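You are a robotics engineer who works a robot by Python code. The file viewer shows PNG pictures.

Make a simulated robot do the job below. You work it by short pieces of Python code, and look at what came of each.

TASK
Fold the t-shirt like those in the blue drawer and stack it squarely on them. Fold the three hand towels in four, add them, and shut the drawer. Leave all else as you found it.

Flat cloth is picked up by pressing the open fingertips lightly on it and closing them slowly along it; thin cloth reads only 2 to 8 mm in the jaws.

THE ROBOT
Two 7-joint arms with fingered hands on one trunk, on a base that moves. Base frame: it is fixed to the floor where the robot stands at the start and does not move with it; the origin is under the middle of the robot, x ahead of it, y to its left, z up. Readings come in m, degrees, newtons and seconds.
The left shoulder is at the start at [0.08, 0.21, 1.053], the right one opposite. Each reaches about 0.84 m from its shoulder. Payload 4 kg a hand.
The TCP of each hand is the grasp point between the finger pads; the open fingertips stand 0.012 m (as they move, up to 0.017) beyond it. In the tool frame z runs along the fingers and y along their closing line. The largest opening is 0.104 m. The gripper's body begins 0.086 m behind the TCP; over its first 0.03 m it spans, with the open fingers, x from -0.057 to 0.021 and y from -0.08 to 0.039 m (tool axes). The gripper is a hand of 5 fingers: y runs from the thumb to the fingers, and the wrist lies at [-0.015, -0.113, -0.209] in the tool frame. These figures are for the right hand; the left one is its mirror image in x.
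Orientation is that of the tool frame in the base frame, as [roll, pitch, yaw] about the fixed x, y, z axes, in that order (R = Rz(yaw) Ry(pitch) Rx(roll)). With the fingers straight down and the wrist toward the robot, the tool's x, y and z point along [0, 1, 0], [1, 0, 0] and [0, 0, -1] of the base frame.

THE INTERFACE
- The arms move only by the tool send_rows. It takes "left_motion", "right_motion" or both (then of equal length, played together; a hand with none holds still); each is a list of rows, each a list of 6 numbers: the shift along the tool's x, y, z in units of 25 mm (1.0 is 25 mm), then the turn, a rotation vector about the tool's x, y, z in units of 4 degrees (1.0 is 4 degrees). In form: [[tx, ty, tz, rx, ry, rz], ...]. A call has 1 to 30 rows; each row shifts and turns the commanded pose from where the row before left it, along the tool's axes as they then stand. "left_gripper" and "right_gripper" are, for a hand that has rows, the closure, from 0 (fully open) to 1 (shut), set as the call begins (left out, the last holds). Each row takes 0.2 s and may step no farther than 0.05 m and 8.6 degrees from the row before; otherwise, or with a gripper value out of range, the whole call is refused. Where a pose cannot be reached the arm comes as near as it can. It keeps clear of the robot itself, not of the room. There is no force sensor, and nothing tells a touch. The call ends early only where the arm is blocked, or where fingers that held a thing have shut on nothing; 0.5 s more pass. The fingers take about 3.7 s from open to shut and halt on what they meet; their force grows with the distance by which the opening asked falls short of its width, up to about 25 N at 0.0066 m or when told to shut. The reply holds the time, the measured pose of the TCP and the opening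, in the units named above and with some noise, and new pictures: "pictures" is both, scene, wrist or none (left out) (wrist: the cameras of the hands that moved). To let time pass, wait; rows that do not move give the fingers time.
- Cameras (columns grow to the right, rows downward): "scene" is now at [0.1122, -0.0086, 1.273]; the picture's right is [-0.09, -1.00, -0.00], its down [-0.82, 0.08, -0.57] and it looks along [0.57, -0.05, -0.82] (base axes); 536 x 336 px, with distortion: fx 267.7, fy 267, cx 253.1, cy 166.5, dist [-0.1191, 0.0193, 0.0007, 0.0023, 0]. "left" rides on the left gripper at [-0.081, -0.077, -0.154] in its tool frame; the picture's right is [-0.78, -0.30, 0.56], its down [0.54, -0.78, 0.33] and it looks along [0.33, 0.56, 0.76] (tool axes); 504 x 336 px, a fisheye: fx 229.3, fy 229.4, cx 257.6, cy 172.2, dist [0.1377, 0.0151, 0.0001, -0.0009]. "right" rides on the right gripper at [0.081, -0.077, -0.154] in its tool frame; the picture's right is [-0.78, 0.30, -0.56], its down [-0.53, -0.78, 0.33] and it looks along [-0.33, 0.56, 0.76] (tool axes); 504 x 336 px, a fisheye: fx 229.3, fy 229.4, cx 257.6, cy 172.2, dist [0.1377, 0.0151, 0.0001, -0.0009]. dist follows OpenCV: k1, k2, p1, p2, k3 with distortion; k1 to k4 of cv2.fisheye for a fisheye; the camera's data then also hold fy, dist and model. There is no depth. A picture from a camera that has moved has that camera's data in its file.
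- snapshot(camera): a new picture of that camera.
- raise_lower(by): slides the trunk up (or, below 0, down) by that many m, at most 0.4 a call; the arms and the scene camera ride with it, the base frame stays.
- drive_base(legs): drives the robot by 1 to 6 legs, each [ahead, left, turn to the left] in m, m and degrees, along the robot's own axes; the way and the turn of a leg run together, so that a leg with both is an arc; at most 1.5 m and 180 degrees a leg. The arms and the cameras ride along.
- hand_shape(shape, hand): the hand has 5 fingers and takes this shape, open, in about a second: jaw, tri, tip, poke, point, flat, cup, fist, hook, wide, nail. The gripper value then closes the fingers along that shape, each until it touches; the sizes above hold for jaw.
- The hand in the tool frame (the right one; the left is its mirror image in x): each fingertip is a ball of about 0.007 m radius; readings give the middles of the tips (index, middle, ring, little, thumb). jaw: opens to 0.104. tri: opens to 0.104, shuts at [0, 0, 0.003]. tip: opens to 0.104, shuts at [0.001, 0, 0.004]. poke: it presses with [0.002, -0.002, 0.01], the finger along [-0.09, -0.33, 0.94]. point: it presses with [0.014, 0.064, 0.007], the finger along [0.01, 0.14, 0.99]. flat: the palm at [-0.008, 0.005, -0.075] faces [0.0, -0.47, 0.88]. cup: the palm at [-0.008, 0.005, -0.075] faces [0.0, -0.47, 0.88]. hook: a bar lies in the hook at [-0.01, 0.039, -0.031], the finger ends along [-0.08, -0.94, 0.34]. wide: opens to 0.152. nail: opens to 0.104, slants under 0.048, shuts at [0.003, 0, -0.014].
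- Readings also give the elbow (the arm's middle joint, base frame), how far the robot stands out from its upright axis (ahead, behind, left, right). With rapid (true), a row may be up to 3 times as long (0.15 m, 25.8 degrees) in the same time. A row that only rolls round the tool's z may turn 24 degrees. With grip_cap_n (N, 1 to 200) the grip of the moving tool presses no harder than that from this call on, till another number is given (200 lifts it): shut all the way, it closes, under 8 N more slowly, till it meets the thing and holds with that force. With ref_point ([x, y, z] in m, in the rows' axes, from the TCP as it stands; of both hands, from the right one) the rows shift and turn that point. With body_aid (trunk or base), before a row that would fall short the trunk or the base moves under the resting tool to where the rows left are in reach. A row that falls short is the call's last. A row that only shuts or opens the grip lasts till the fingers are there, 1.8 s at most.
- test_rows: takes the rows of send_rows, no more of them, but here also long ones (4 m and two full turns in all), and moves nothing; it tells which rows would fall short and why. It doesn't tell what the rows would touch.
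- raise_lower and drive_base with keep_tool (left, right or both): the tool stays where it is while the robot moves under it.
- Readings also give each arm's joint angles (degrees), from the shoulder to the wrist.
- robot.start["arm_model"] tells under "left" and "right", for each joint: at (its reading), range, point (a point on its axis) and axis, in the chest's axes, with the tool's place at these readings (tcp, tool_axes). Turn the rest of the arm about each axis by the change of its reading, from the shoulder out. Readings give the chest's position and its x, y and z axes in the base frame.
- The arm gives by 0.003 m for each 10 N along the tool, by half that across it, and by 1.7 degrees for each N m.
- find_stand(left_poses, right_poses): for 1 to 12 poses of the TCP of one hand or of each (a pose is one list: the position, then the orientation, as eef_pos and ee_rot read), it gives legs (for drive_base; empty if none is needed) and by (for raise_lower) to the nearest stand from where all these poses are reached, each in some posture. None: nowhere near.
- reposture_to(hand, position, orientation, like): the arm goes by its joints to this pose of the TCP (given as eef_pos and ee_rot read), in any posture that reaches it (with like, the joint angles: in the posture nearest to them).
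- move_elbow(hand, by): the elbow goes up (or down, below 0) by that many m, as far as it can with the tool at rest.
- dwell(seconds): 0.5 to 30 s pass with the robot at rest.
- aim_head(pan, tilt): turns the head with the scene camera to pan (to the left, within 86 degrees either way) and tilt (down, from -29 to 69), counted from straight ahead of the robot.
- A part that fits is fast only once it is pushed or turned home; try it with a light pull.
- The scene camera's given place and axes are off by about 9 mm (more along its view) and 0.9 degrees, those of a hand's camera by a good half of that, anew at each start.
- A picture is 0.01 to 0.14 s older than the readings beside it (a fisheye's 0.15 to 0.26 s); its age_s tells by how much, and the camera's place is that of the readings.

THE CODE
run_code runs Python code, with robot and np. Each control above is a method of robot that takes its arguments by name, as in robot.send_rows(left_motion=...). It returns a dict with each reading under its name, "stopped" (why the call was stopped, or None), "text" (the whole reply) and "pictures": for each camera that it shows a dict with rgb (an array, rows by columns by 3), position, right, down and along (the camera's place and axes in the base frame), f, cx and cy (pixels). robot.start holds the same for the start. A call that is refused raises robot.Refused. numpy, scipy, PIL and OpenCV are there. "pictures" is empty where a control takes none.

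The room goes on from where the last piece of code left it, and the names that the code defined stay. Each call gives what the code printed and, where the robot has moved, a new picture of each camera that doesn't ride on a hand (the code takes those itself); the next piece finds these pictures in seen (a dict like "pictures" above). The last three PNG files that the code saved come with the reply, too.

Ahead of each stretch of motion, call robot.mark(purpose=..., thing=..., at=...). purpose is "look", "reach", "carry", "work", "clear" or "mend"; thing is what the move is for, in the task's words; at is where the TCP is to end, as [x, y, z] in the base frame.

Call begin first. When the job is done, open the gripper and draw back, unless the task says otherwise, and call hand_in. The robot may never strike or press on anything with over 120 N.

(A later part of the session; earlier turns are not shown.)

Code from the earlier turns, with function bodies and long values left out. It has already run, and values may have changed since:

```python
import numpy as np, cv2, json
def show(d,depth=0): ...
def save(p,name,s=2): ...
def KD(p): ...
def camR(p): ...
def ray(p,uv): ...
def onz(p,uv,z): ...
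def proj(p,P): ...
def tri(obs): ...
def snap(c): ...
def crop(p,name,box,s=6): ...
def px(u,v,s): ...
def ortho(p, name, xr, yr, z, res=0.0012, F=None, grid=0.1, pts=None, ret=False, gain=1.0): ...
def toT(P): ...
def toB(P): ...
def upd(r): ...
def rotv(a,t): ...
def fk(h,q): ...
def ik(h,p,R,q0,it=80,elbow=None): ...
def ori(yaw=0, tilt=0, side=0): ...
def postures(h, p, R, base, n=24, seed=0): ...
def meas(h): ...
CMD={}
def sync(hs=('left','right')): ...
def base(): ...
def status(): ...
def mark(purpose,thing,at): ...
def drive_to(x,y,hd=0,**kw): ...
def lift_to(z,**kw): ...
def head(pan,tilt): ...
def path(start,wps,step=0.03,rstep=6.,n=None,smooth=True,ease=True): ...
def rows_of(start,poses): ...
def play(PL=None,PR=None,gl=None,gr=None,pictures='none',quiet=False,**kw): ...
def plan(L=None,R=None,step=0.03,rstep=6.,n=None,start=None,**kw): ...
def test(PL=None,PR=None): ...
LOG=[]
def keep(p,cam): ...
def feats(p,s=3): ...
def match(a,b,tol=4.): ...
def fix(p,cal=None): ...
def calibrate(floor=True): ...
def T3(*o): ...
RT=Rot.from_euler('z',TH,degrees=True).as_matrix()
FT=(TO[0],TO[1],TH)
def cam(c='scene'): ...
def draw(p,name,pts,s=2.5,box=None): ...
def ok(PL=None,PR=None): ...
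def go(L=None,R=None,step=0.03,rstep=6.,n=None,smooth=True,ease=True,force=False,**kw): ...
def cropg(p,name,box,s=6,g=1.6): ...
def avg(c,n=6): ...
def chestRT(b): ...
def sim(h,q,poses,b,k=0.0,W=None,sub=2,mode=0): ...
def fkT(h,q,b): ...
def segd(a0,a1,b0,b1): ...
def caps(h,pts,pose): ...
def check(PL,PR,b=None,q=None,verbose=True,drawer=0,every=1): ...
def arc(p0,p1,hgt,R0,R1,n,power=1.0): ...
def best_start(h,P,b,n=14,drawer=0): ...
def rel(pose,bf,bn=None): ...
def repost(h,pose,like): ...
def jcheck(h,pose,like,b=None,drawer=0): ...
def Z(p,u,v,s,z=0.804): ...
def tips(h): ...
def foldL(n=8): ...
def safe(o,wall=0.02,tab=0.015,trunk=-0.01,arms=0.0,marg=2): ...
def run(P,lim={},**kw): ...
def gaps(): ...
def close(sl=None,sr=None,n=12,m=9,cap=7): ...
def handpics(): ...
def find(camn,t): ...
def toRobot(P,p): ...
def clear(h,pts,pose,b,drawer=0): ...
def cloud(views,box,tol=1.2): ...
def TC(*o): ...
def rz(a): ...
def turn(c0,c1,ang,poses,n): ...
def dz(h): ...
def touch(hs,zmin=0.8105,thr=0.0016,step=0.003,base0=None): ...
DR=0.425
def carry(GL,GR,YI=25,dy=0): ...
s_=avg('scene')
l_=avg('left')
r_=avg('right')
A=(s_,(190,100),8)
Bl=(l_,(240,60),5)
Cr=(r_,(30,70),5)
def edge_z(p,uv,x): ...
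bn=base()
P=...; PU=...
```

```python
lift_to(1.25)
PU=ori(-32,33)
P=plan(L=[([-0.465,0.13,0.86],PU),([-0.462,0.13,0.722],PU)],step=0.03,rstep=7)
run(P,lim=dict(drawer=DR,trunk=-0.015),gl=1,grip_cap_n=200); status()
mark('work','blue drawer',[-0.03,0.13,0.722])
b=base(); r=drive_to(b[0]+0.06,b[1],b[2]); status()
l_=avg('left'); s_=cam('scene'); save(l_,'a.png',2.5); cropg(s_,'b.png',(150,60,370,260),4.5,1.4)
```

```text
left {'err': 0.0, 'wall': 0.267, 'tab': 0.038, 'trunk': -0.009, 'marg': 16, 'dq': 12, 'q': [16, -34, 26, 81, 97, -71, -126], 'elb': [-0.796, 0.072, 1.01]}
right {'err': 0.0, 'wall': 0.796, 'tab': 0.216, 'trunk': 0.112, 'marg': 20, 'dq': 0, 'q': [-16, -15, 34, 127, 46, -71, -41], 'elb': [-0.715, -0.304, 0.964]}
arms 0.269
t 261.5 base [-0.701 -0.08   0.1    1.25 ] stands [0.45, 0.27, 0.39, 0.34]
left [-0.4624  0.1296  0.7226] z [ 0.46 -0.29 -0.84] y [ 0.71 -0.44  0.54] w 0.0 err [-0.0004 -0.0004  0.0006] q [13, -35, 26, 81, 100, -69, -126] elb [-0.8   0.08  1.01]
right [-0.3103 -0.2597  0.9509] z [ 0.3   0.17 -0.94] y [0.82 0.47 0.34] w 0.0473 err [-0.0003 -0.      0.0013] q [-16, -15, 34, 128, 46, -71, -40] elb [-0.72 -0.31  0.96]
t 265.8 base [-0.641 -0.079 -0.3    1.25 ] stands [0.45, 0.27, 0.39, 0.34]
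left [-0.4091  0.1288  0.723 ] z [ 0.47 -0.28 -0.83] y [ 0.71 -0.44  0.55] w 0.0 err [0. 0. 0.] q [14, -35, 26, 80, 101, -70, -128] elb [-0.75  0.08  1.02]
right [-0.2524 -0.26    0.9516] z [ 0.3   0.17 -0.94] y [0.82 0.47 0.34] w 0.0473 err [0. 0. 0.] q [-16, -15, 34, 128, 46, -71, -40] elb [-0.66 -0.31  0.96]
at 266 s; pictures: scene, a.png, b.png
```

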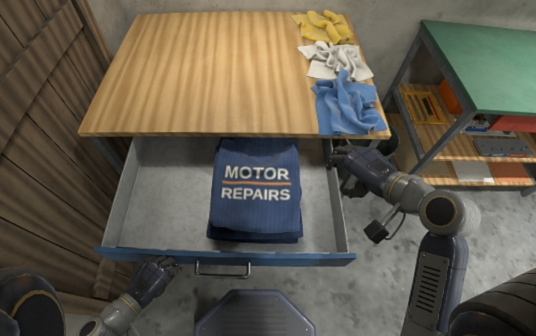

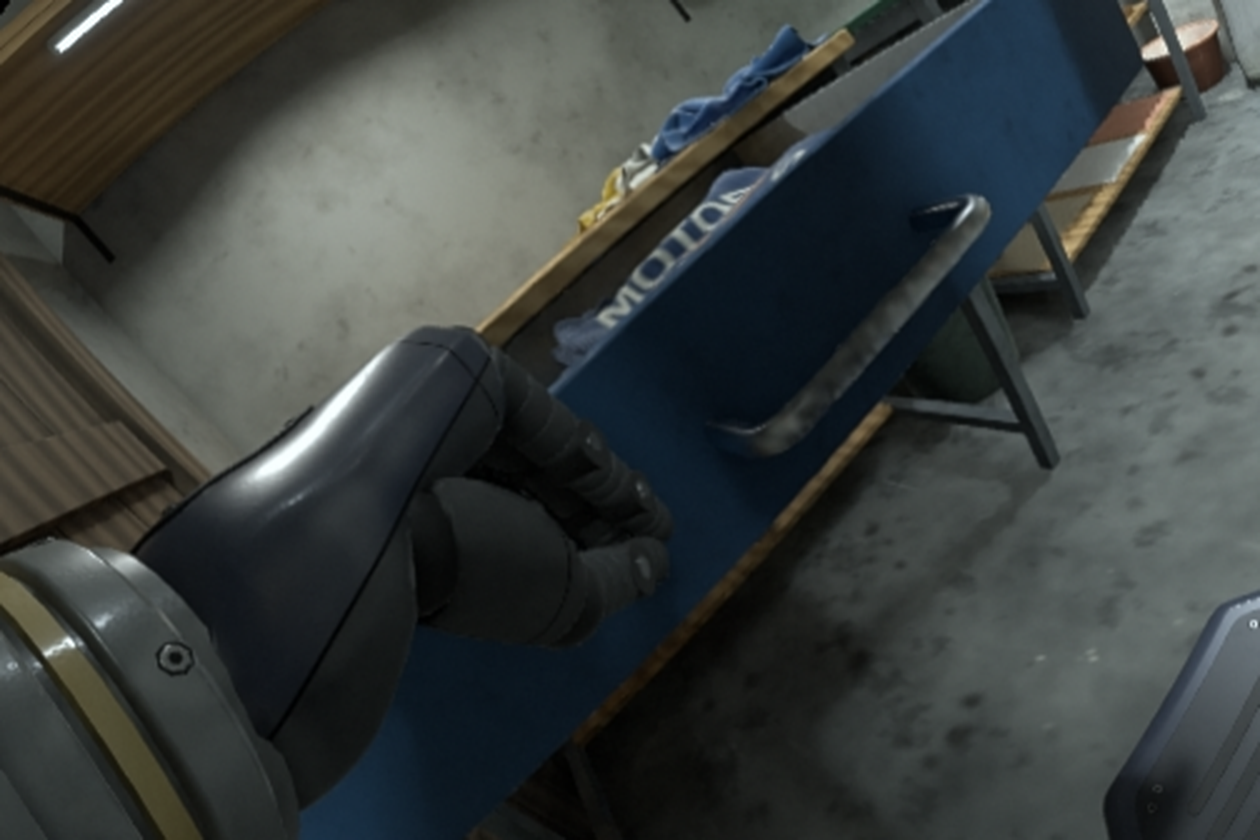

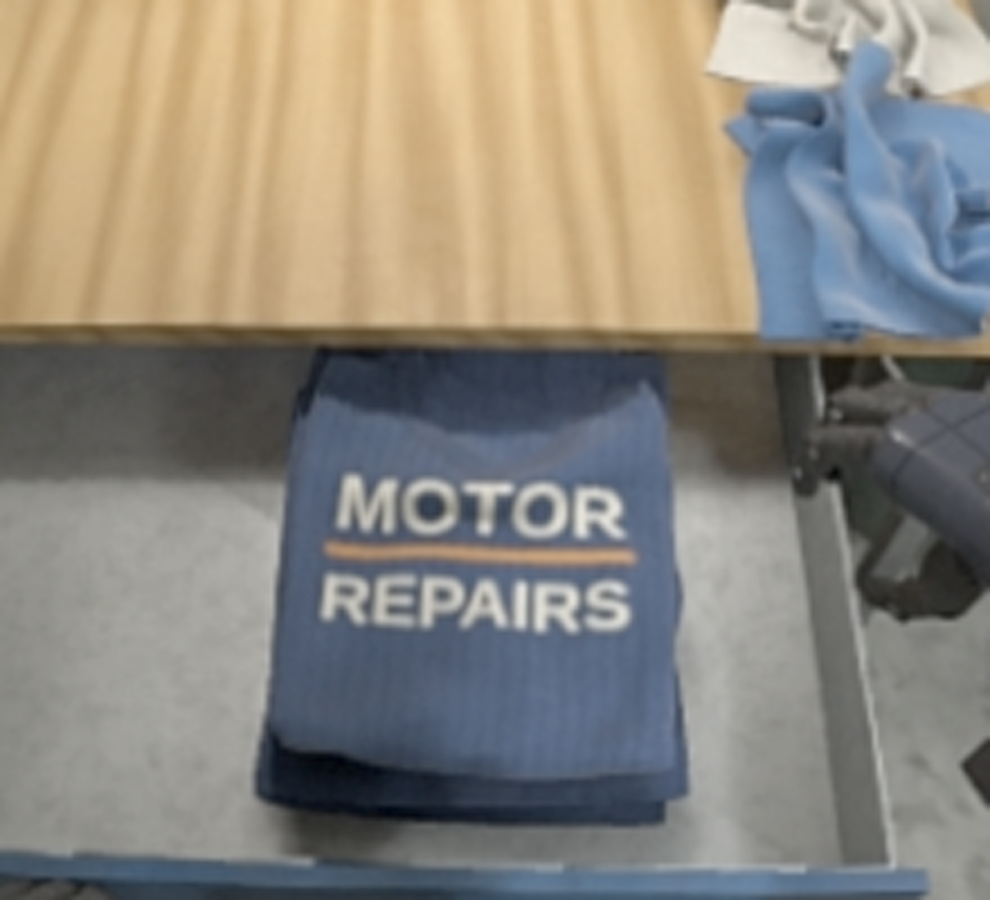

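```python
b=base(); r=drive_to(b[0]+0.365,b[1],0); status()
l_=cam('left'); save(l_,'a.png',2); s_=cam('scene'); r_=cam('right'); save(r_,'b.png',2.5); save(s_,'c.png',2.5)
```

```text
t 277.6 base [-0.281 -0.073  0.4    1.25 ] stands [0.45, 0.27, 0.39, 0.34]
left [-0.0454  0.1321  0.7224] z [ 0.47 -0.28 -0.83] y [ 0.71 -0.44  0.55] w 0.0 err [0. 0. 0.] q [14, -35, 26, 80, 101, -70, -128] elb [-0.38  0.08  1.02]
right [ 0.1135 -0.2559  0.9503] z [ 0.29  0.18 -0.94] y [0.81 0.47 0.34] w 0.0473 err [0. 0. 0.] q [-16, -15, 34, 128, 46, -71, -40] elb [-0.29 -0.3   0.96]
at 278 s; pictures: scene, a.png, b.png, c.png
```

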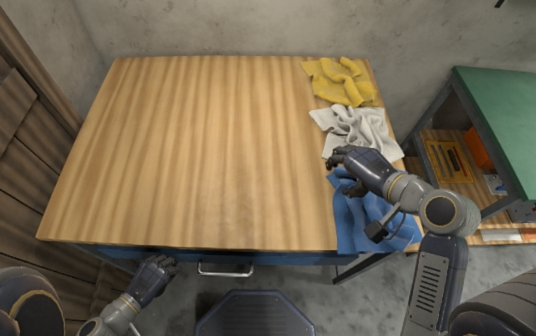

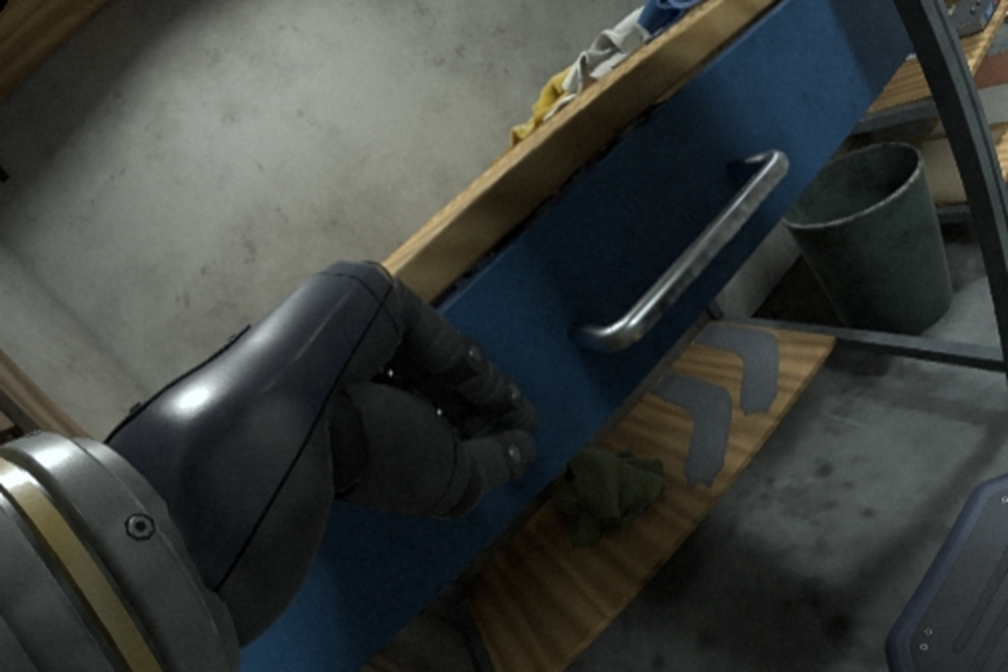

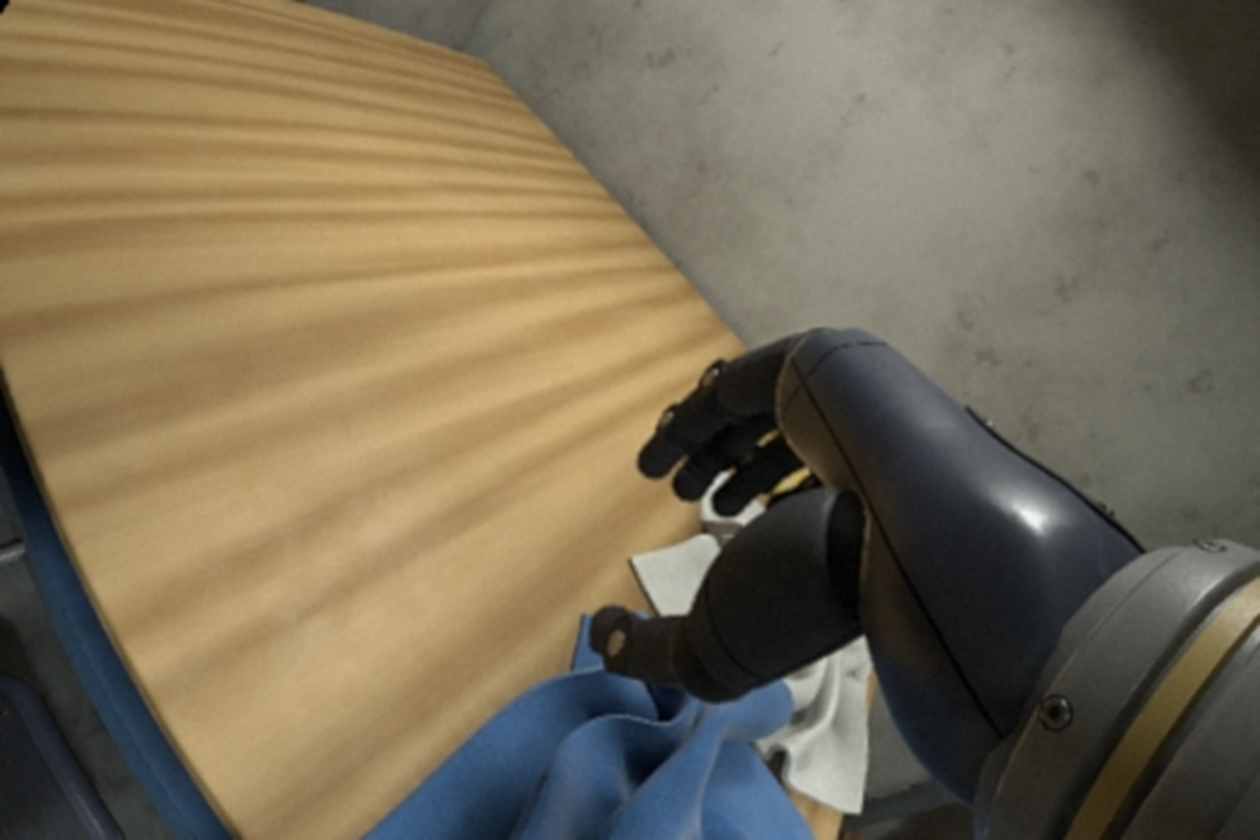

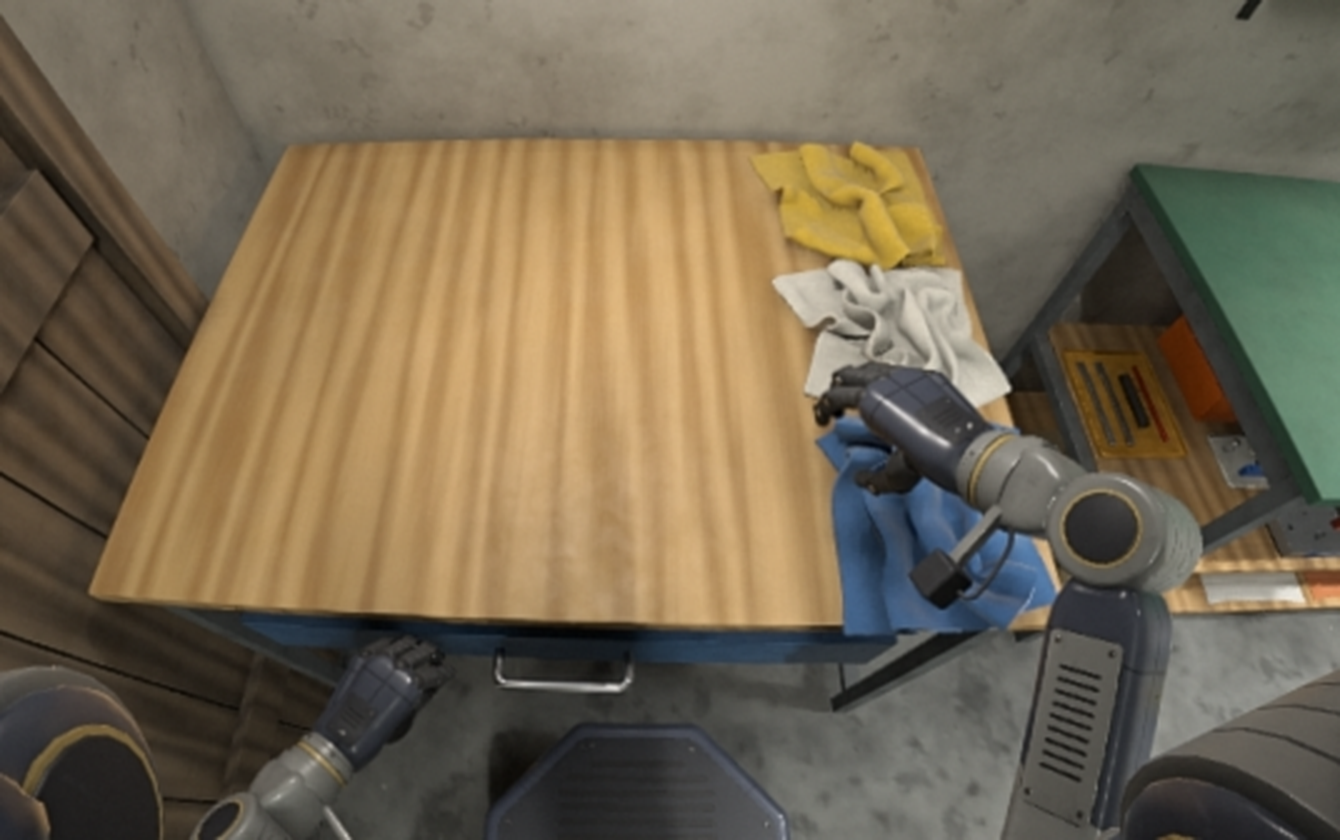

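```python
sa=find('scene',113.1); sb=find('scene',84.5); sc=[fix(p) for p in LOG if p['cam']=='scene' and abs(p['st']['time_s']-178.9)<1][0]
ortho(sa,'a.png',(-0.06,0.78),(-0.58,-0.2),0.808,F=FT,res=0.0006,grid=0.05,gain=1.2)
ortho(sc,'b.png',(-0.06,0.78),(-0.58,-0.2),0.808,F=FT,res=0.0006,grid=0.05,gain=1.2)
cropg(find('left',61.3),'c.png',(160,30,330,160),8,1.4)
```

```text
at 278 s; pictures: a.png, b.png, c.png
```

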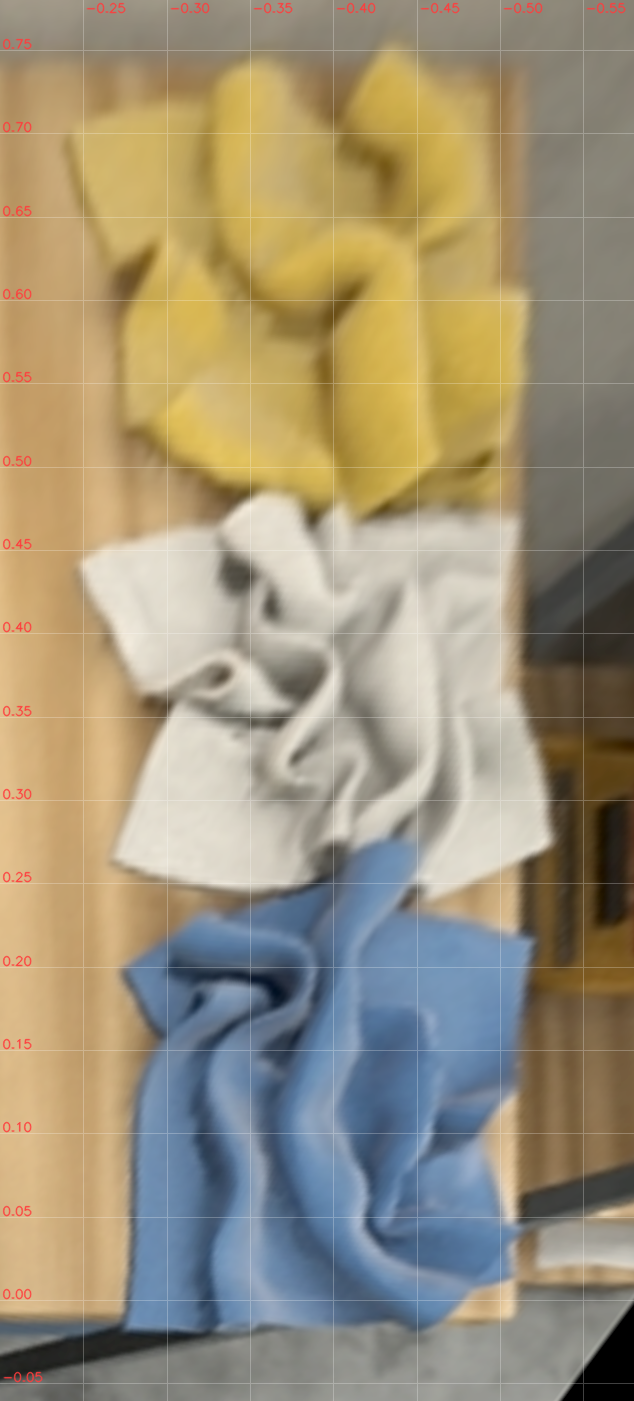

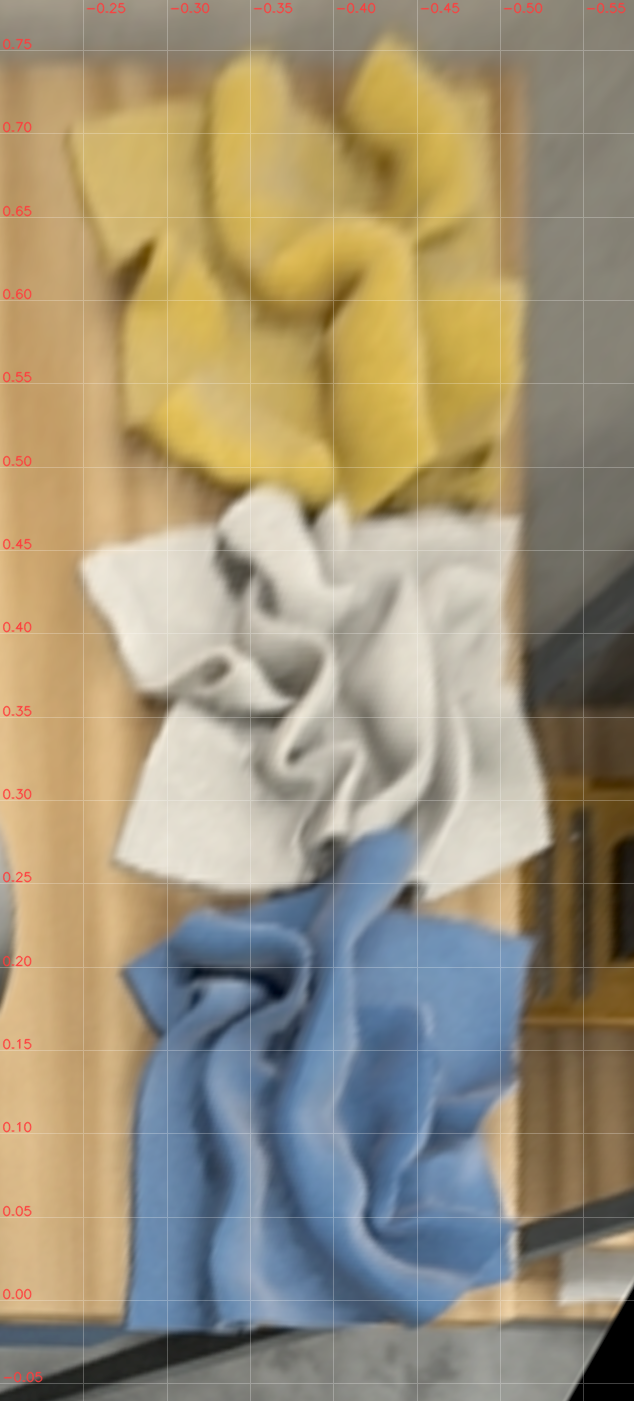

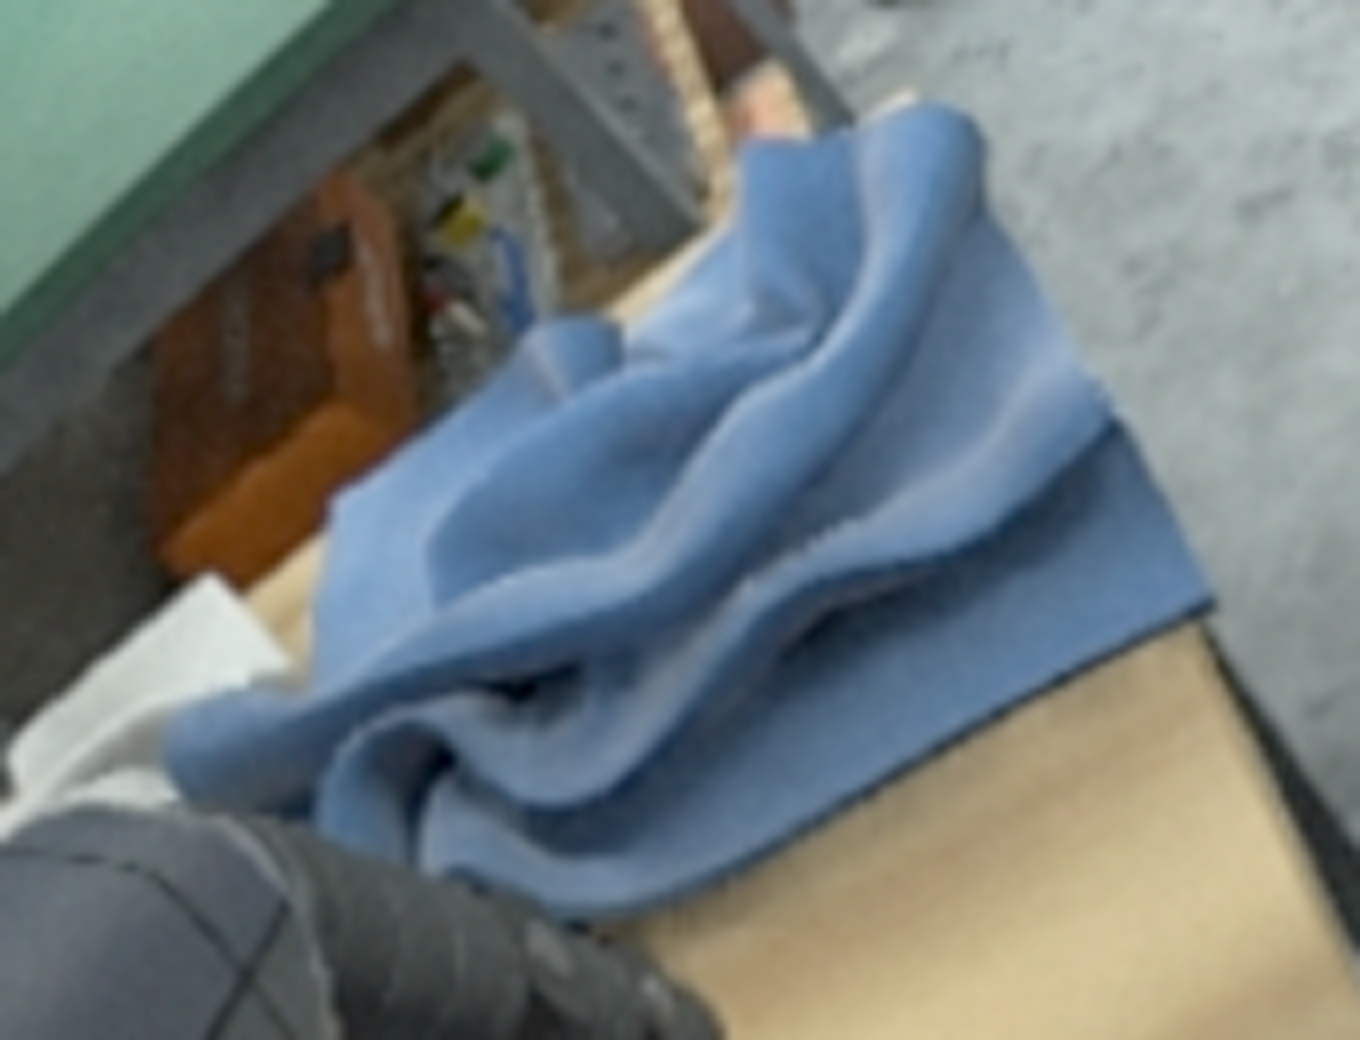

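```python
mark('reach','blue hand towel, near corners',[0.02,-0.39,0.815])
B7=(-0.41,-0.36,0,1.22)
p,R=CMD['left']
pL=rel(([0.0,-0.27,0.89],ori(-20,5)),B7); pR=rel(([-0.01,-0.50,0.90],ori(25,10)),B7)
P=plan(L=[(p+[-0.03,0,0.015],R),([-0.075,0.12,0.84],ori(-30,28)),([0.0,0.08,0.91],ori(-25,15)),pL],R=[pR],step=0.035,rstep=8)
print(pL[0],pR[0]); o=check(*P,drawer=0.02)
```

```text
[0.12832591 0.01941336 0.92      ] [ 0.11993184 -0.21065085  0.93      ]
left {'err': 0.0, 'wall': 0.267, 'tab': 0.048, 'trunk': -0.028, 'marg': 8, 'dq': 21, 'q': [27, -2, -43, 121, 2, -78, -5], 'elb': [-0.232, 0.138, 0.951]}
right {'err': 0.0, 'wall': 0.604, 'tab': 0.163, 'trunk': 0.114, 'marg': 20, 'dq': 2, 'q': [-24, -9, 24, 126, 21, -74, -21], 'elb': [-0.262, -0.3, 0.956]}
arms 0.109
at 278 s; pictures: none, as the robot has not moved
```

```python
best=None
for y1,yw,tl in((0.17,-40,25),(0.2,-45,20),(0.16,-35,15),(0.2,-30,10)):
    P=plan(L=[(p+[-0.028,0.008,0.02],R),([-0.06,y1,0.85],ori(yw,tl)),([0.05,y1-0.04,0.92],ori(yw+10,10)),pL],R=[pR],step=0.035,rstep=8)
    o=check(*P,drawer=0.02,verbose=False); print({k:np.round(v,3).tolist() for k,v in o['left'].items()})
    if best is None or o['left']['trunk']>best[0]: best=(o['left']['trunk'],P)
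run(best[1],lim=dict(drawer=0.02,trunk=-0.015),gl=0.62,gr=0.62); sync()
drive_to(*B7[:3]); lift_to(B7[3]); status()
s_=avg('scene'); l_=avg('left'); r_=avg('right'); save(s_,'a.png',2.5); save(l_,'b.png',2.5); save(r_,'c.png',2.5)
```

```text
{'err': 0.0, 'wall': 0.219, 'tab': 0.048, 'trunk': 0.01, 'marg': 16.161, 'dq': 16.609, 'q': [-25.982, -1.389, 9.712, 121.346, 2.719, -78.188, -3.188], 'elb': [-0.23, 0.146, 0.951]}
{'err': 0.0, 'wall': 0.186, 'tab': 0.047, 'trunk': 0.012, 'marg': 20.062, 'dq': 12.626, 'q': [-42.441, -1.522, 25.917, 121.346, 2.87, -78.167, -2.739], 'elb': [-0.229, 0.149, 0.951]}
{'err': 0.0, 'wall': 0.251, 'tab': 0.047, 'trunk': 0.007, 'marg': 13.146, 'dq': 14.006, 'q': [-15.249, -1.37, -0.87, 121.347, 2.629, -78.2, -3.453], 'elb': [-0.23, 0.145, 0.951]}
{'err': 0.0, 'wall': 0.23, 'tab': 0.047, 'trunk': 0.006, 'marg': 14.836, 'dq': 13.823, 'q': [-23.707, -1.38, 7.47, 121.346, 2.699, -78.191, -3.245], 'elb': [-0.23, 0.146, 0.951]}
left {'err': 0.0, 'wall': 0.186, 'tab': 0.047, 'trunk': 0.012, 'marg': 20, 'dq': 13, 'q': [-42, -2, 26, 121, 3, -78, -3], 'elb': [-0.229, 0.149, 0.951]}
right {'err': 0.0, 'wall': 0.604, 'tab': 0.163, 'trunk': 0.114, 'marg': 20, 'dq': 2, 'q': [-24, -9, 24, 126, 21, -74, -21], 'elb': [-0.262, -0.3, 0.956]}
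arms 0.109
t 284.9 base [-0.408 -0.364  0.3    1.22 ] stands [0.47, 0.27, 0.3, 0.3]
left [-1.000e-04 -2.665e-01  8.919e-01] z [ 0.08 -0.03 -1.  ] y [ 0.94 -0.34  0.09] w 0.0397 err [0. 0. 0.] q [-42, -2, 27, 123, 4, -79, -3] elb [-0.36 -0.14  0.92]
right [-0.0088 -0.4962  0.9013] z [ 0.16  0.07 -0.98] y [0.89 0.42 0.17] w 0.0386 err [0. 0. 0.] q [-24, -9, 22, 127, 20, -74, -19] elb [-0.39 -0.59  0.93]
at 285 s; pictures: scene, a.png, b.png, c.png
```

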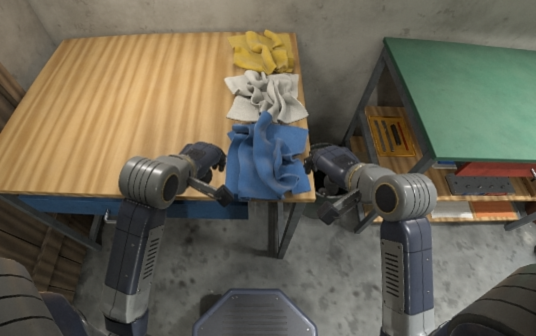

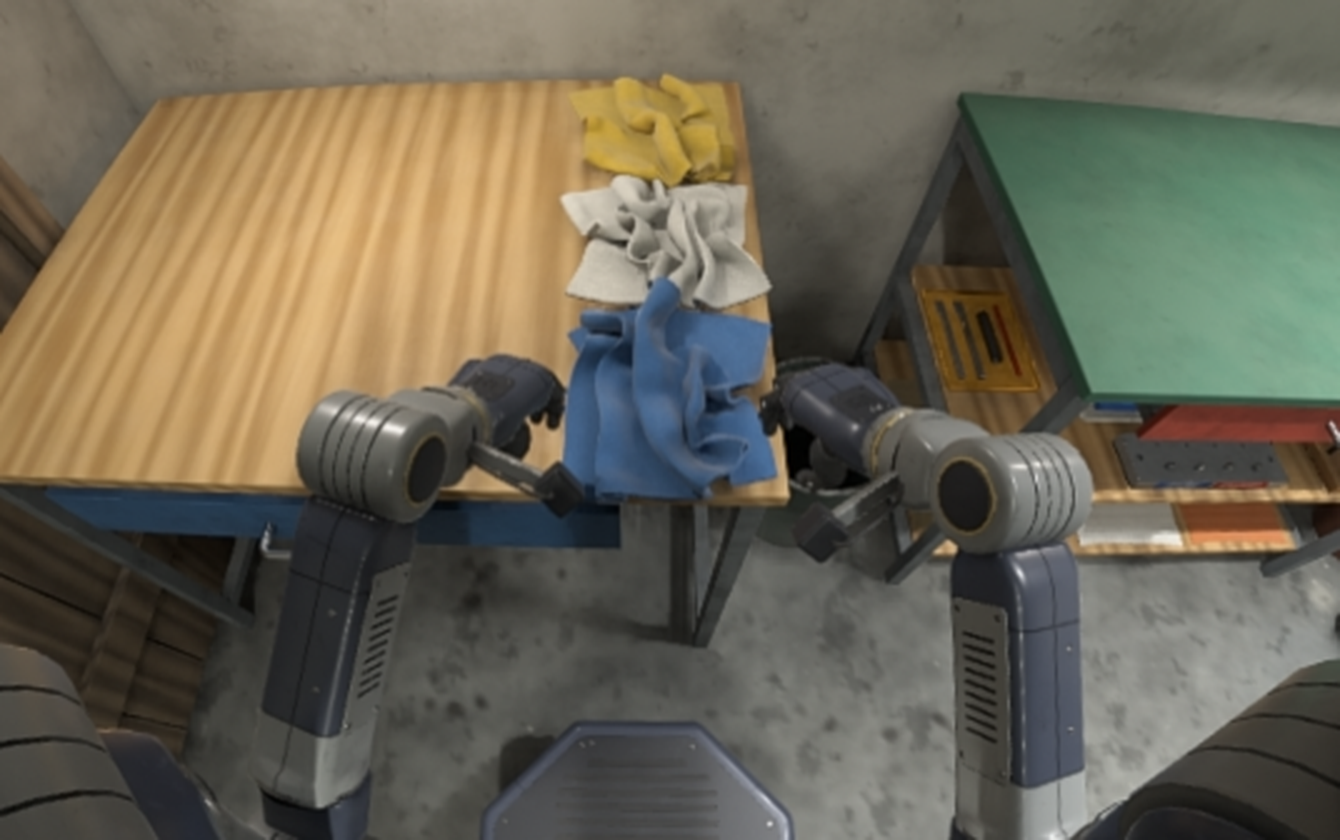

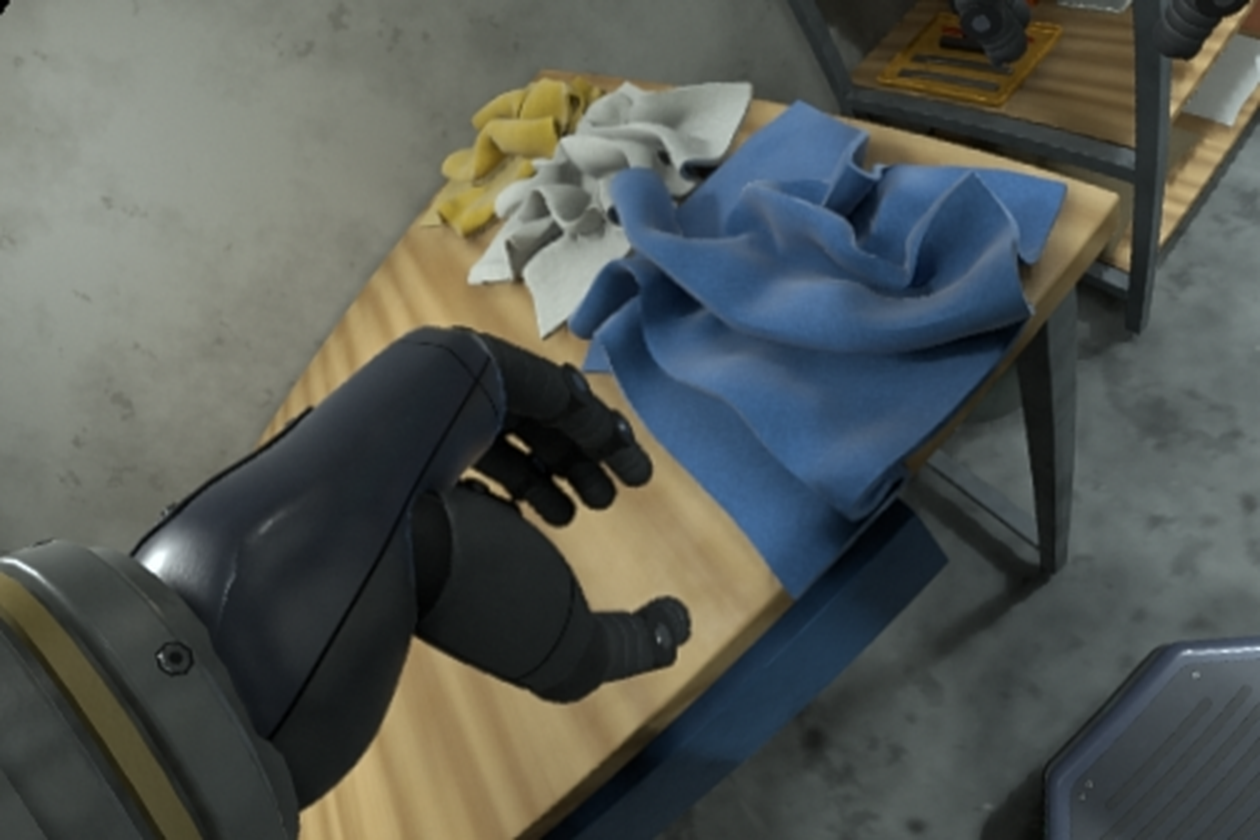

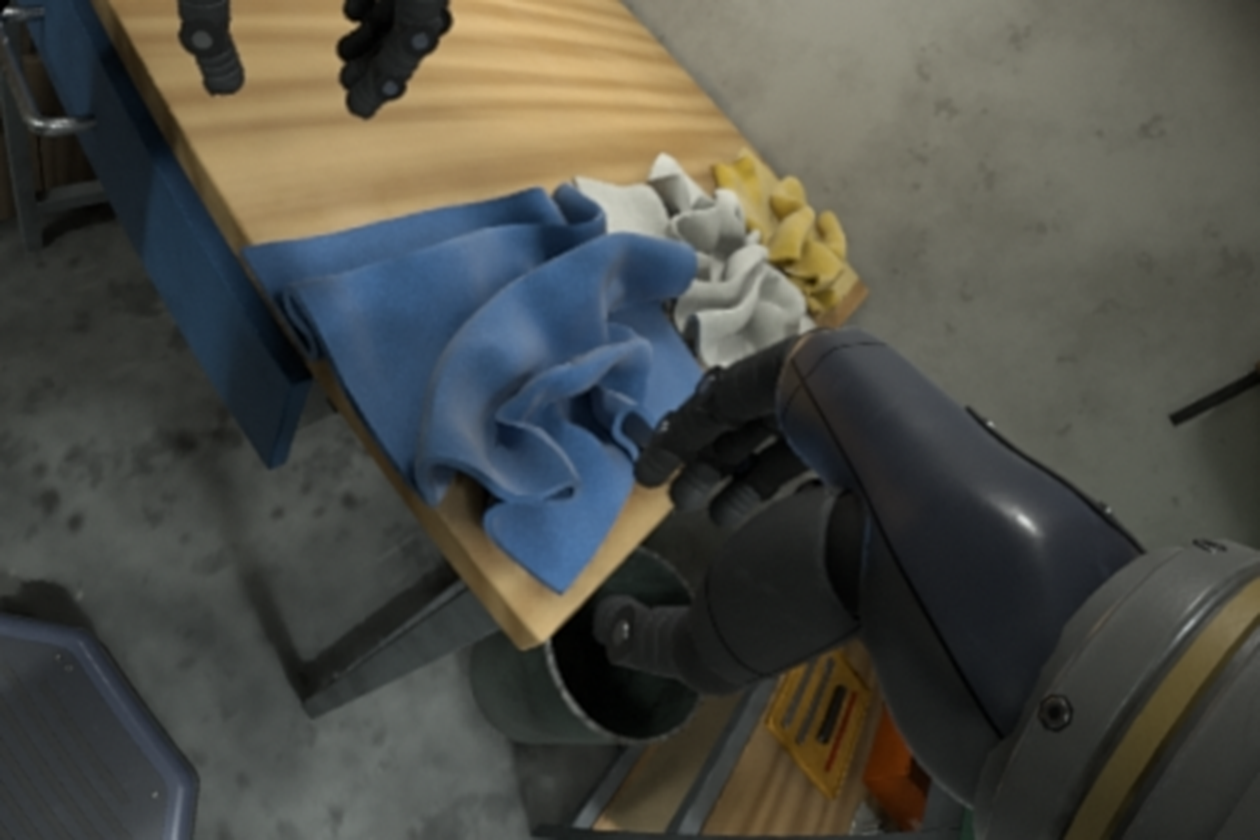

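```python
print('NR',T3((s_,776,476,2.5),(l_,1067,182,2.5),(r_,560,593,2.5)))
print('NL',T3((l_,793,598,2.5),(r_,245,248,2.5)))
print('pleat tip',T3((s_,748,447,2.5),(l_,972,170,2.5),(r_,580,490,2.5)))
print('flat end',T3((l_,1032,265,2.5),(r_,485,520,2.5)))
print('FR',T3((s_,770,322,2.5),(l_,800,100,2.5)))
print('table corner',T3((s_,790,500,2.5),(l_,1119,195,2.5),(r_,535,640,2.5)))
ortho(l_,'a.png',(-0.05,0.26),(-0.55,-0.24),0.805,F=FT,res=0.0004,grid=0.05,gain=1.3)
ortho(r_,'b.png',(-0.05,0.26),(-0.55,-0.24),0.805,F=FT,res=0.0004,grid=0.05,gain=1.3)
```

```text
NR (array([ 0.0091, -0.5028,  0.8123]), [[0.2, 0.1], [0.1, 0.2], [0.2, -0.5]])
NL (array([-0.0167, -0.2772,  0.8084]), [[-0.7, -0.9], [-1.0, 0.3]])
pleat tip (array([ 0.0309, -0.4704,  0.8423]), [[-0.2, -1.4], [2.3, 0.4], [-1.2, 0.3]])
flat end (array([-0.0016, -0.4545,  0.8144]), [[-1.1, -1.1], [-1.3, 0.7]])
FR (array([ 0.2172, -0.5191,  0.8062]), [[0.5, 0.7], [-1.5, 0.0]])
table corner (array([-0.0113, -0.5145,  0.8011]), [[-1.0, -0.4], [0.9, 0.3], [1.2, 1.5]])
at 285 s; pictures: a.png, b.png
```

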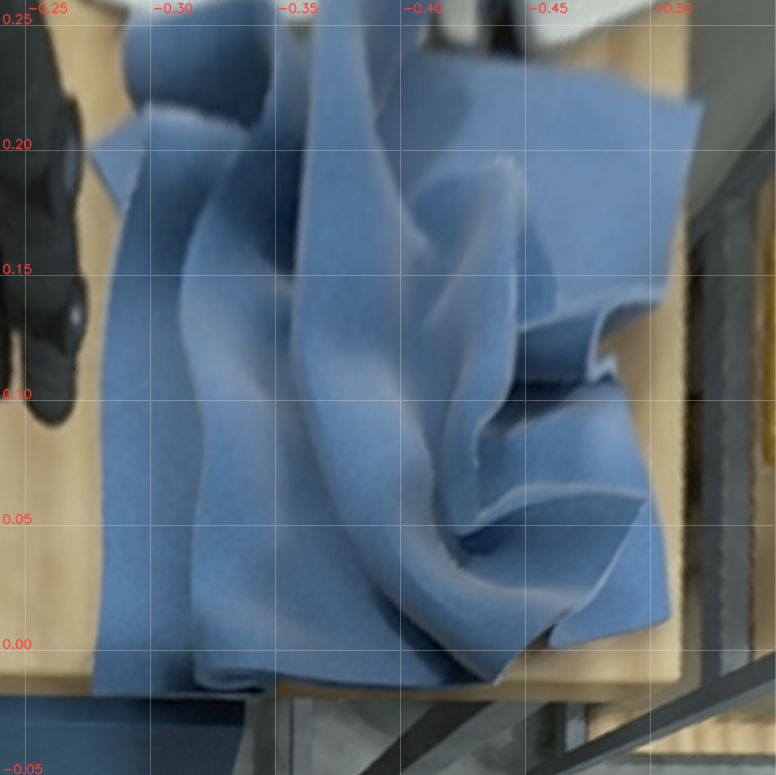

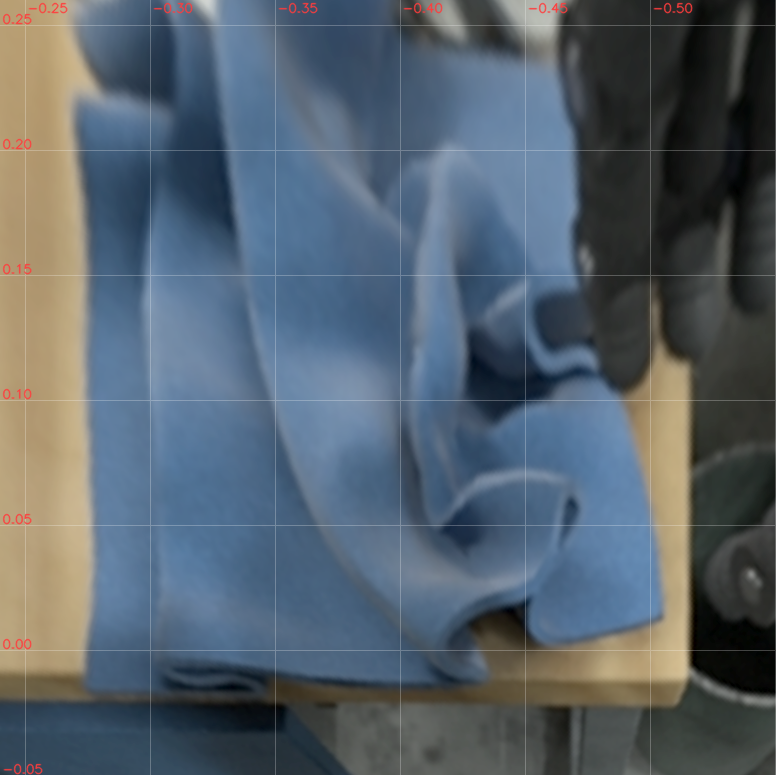

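```python
GL=np.array([0.024,-0.295,0.818]); GR=np.array([0.040,-0.485,0.818])
P=plan(L=[(GL+[0,0.008,0.025],ori(-8)),(GL,None)],R=[(GR+[0,-0.02,0.03],ori(10)),(GR+[0,-0.008,0.01],None),(GR,None)],step=0.022)
run(P,gl=0.66,gr=0.66); gaps()
touch(['left','right'],thr=0.0015,step=0.002)
l_,r_=handpics()
```

```text
left {'err': 0.0, 'wall': 0.656, 'tab': 0.056, 'trunk': 0.12, 'marg': 27, 'dq': 5, 'q': [-47, 2, 22, 105, -11, -71, 16], 'elb': [-0.343, -0.151, 0.92]}
right {'err': 0.0, 'wall': 0.675, 'tab': 0.056, 'trunk': 0.12, 'marg': 23, 'dq': 6, 'q': [-29, 1, 18, 106, -1, -70, 1], 'elb': [-0.345, -0.574, 0.92]}
arms 0.008
left gap idx/mid-thumb 0.0508 0.0515 dz 0.0004 | right gap idx/mid-thumb 0.0507 0.051 dz -0.0008 | 
{'left': (np.float64(0.816), np.float64(0.0001)), 'right': (np.float64(0.816), np.float64(0.0))}
{'left': (np.float64(0.814), np.float64(0.0004)), 'right': (np.float64(0.814), np.float64(0.0009))}
{'left': (np.float64(0.812), np.float64(0.0019)), 'right': (np.float64(0.814), np.float64(0.0011))}
{'left': (np.float64(0.8105), np.float64(0.003)), 'right': (np.float64(0.814), np.float64(0.0008))}
at 290 s; pictures: scene, h.png
```

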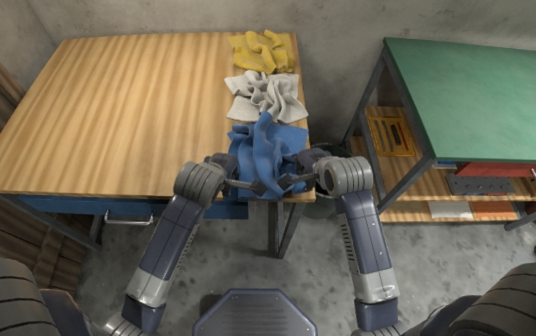

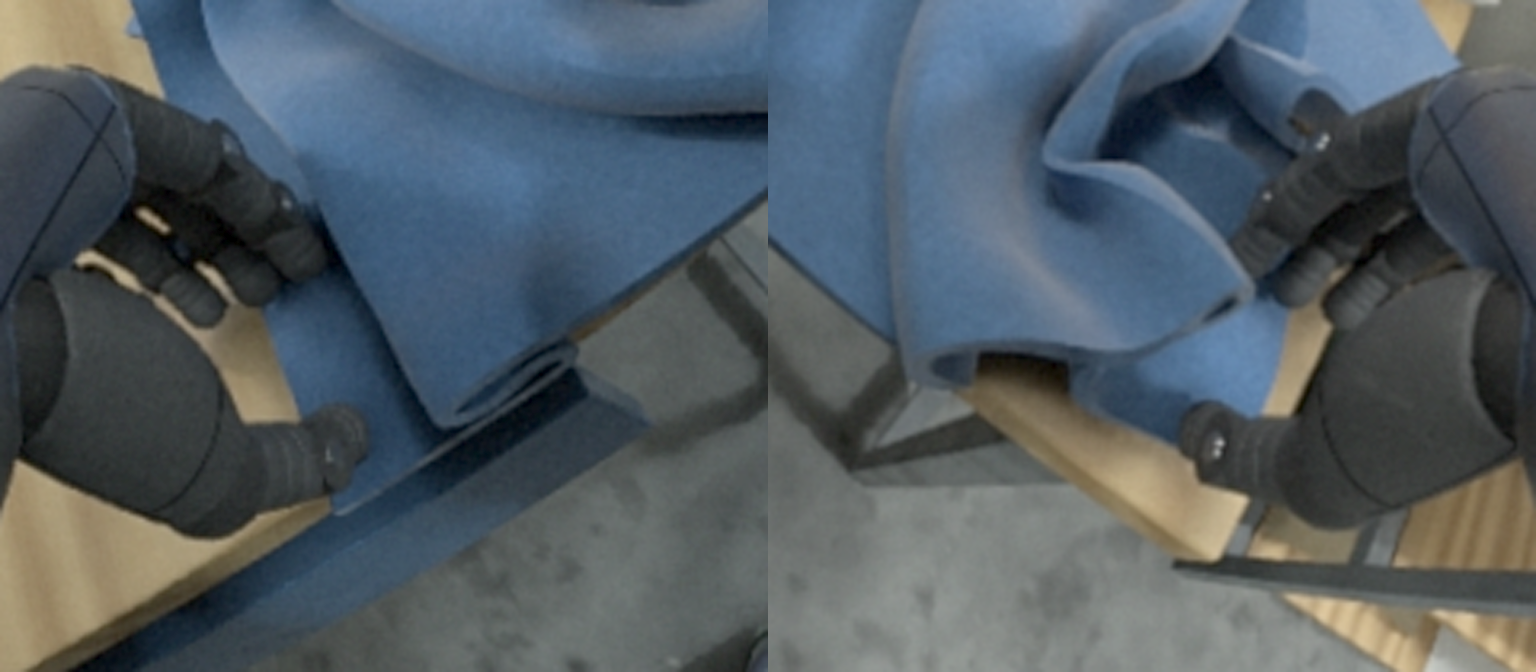

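```python
mark('work','blue hand towel, spreading it',[0.2,-0.1,1.1])
play([(np.r_[CMD['left'][0][:2],0.8118],CMD['left'][1])],[(np.r_[CMD['right'][0][:2],0.8125],CMD['right'][1])])
r=close(0.012,0.012,n=11,m=8); gaps()
P=plan(L=[(CMD['left'][0]+[0,0.01,0.035],None)],R=[(CMD['right'][0]+[0,0,0.035],None)],n=2); run(P,gl=1,gr=1,grip_cap_n=18); gaps()
l_,r_=handpics()
```

```text
left gap idx/mid-thumb 0.0163 0.0152 dz 0.003 | right gap idx/mid-thumb 0.0151 0.0155 dz 0.0024 | 
left {'err': 0.0, 'wall': 0.664, 'tab': 0.067, 'trunk': 0.137, 'marg': 38, 'dq': 3, 'q': [-44, 6, 23, 107, -10, -77, 11], 'elb': [-0.327, -0.167, 0.92]}
right {'err': 0.0, 'wall': 0.663, 'tab': 0.068, 'trunk': 0.144, 'marg': 39, 'dq': 4, 'q': [-27, 6, 17, 108, -2, -76, 0], 'elb': [-0.322, -0.562, 0.92]}
arms 0.009
left gap idx/mid-thumb 0.0136 0.0116 dz 0.0005 | right gap idx/mid-thumb 0.0125 0.0131 dz -0.0003 |
at 294 s; pictures: scene, h.png
```

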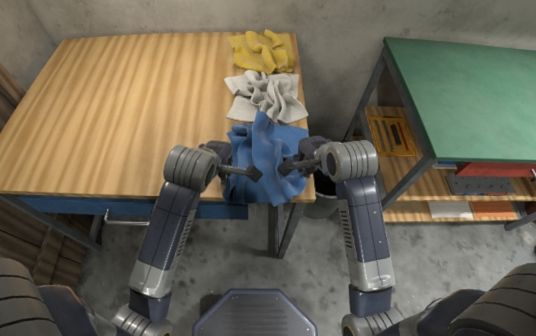

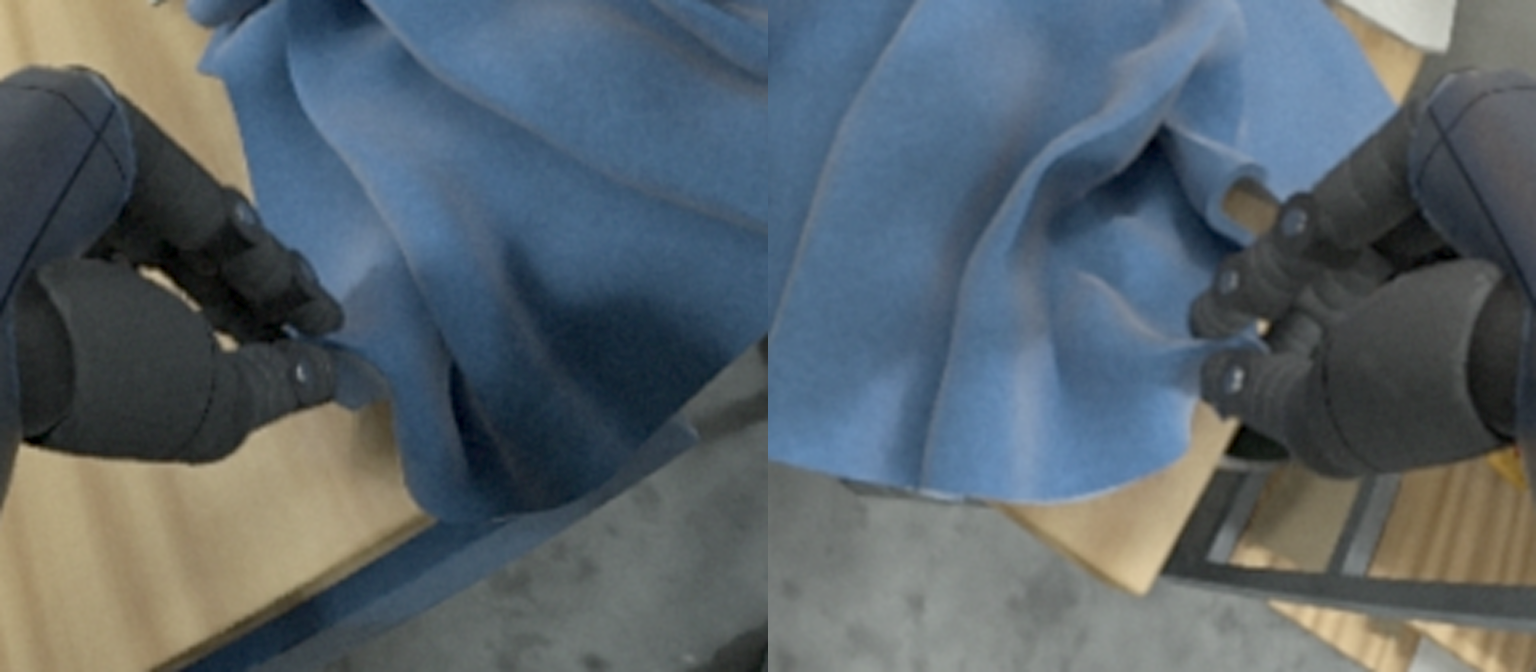

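```python
import inspect,time
status()
p=cam('scene'); save(p,'s.png',2)
handpics()
print(gaps())
```

```text
t 293.5 base [-0.408 -0.364  0.3    1.22 ] stands [0.51, 0.27, 0.3, 0.3]
left [ 0.0352 -0.2858  0.8473] z [-0. -0. -1.] y [ 0.99 -0.14 -0.  ] w 0.0 err [-0.0007  0.0008  0.0005] q [-44, 5, 23, 109, -9, -77, 11] elb [-0.33 -0.16  0.92]
right [ 0.0525 -0.4831  0.8472] z [-0. -0. -1.] y [ 0.98  0.18 -0.  ] w 0.0 err [ 0.0006 -0.0002 -0.0003] q [-27, 6, 17, 108, -2, -76, 0] elb [-0.32 -0.56  0.92]
left gap idx/mid-thumb 0.0136 0.0116 dz 0.0005 | right gap idx/mid-thumb 0.0125 0.0131 dz -0.0003 | 
None
at 294 s; pictures: s.png, h.png
```

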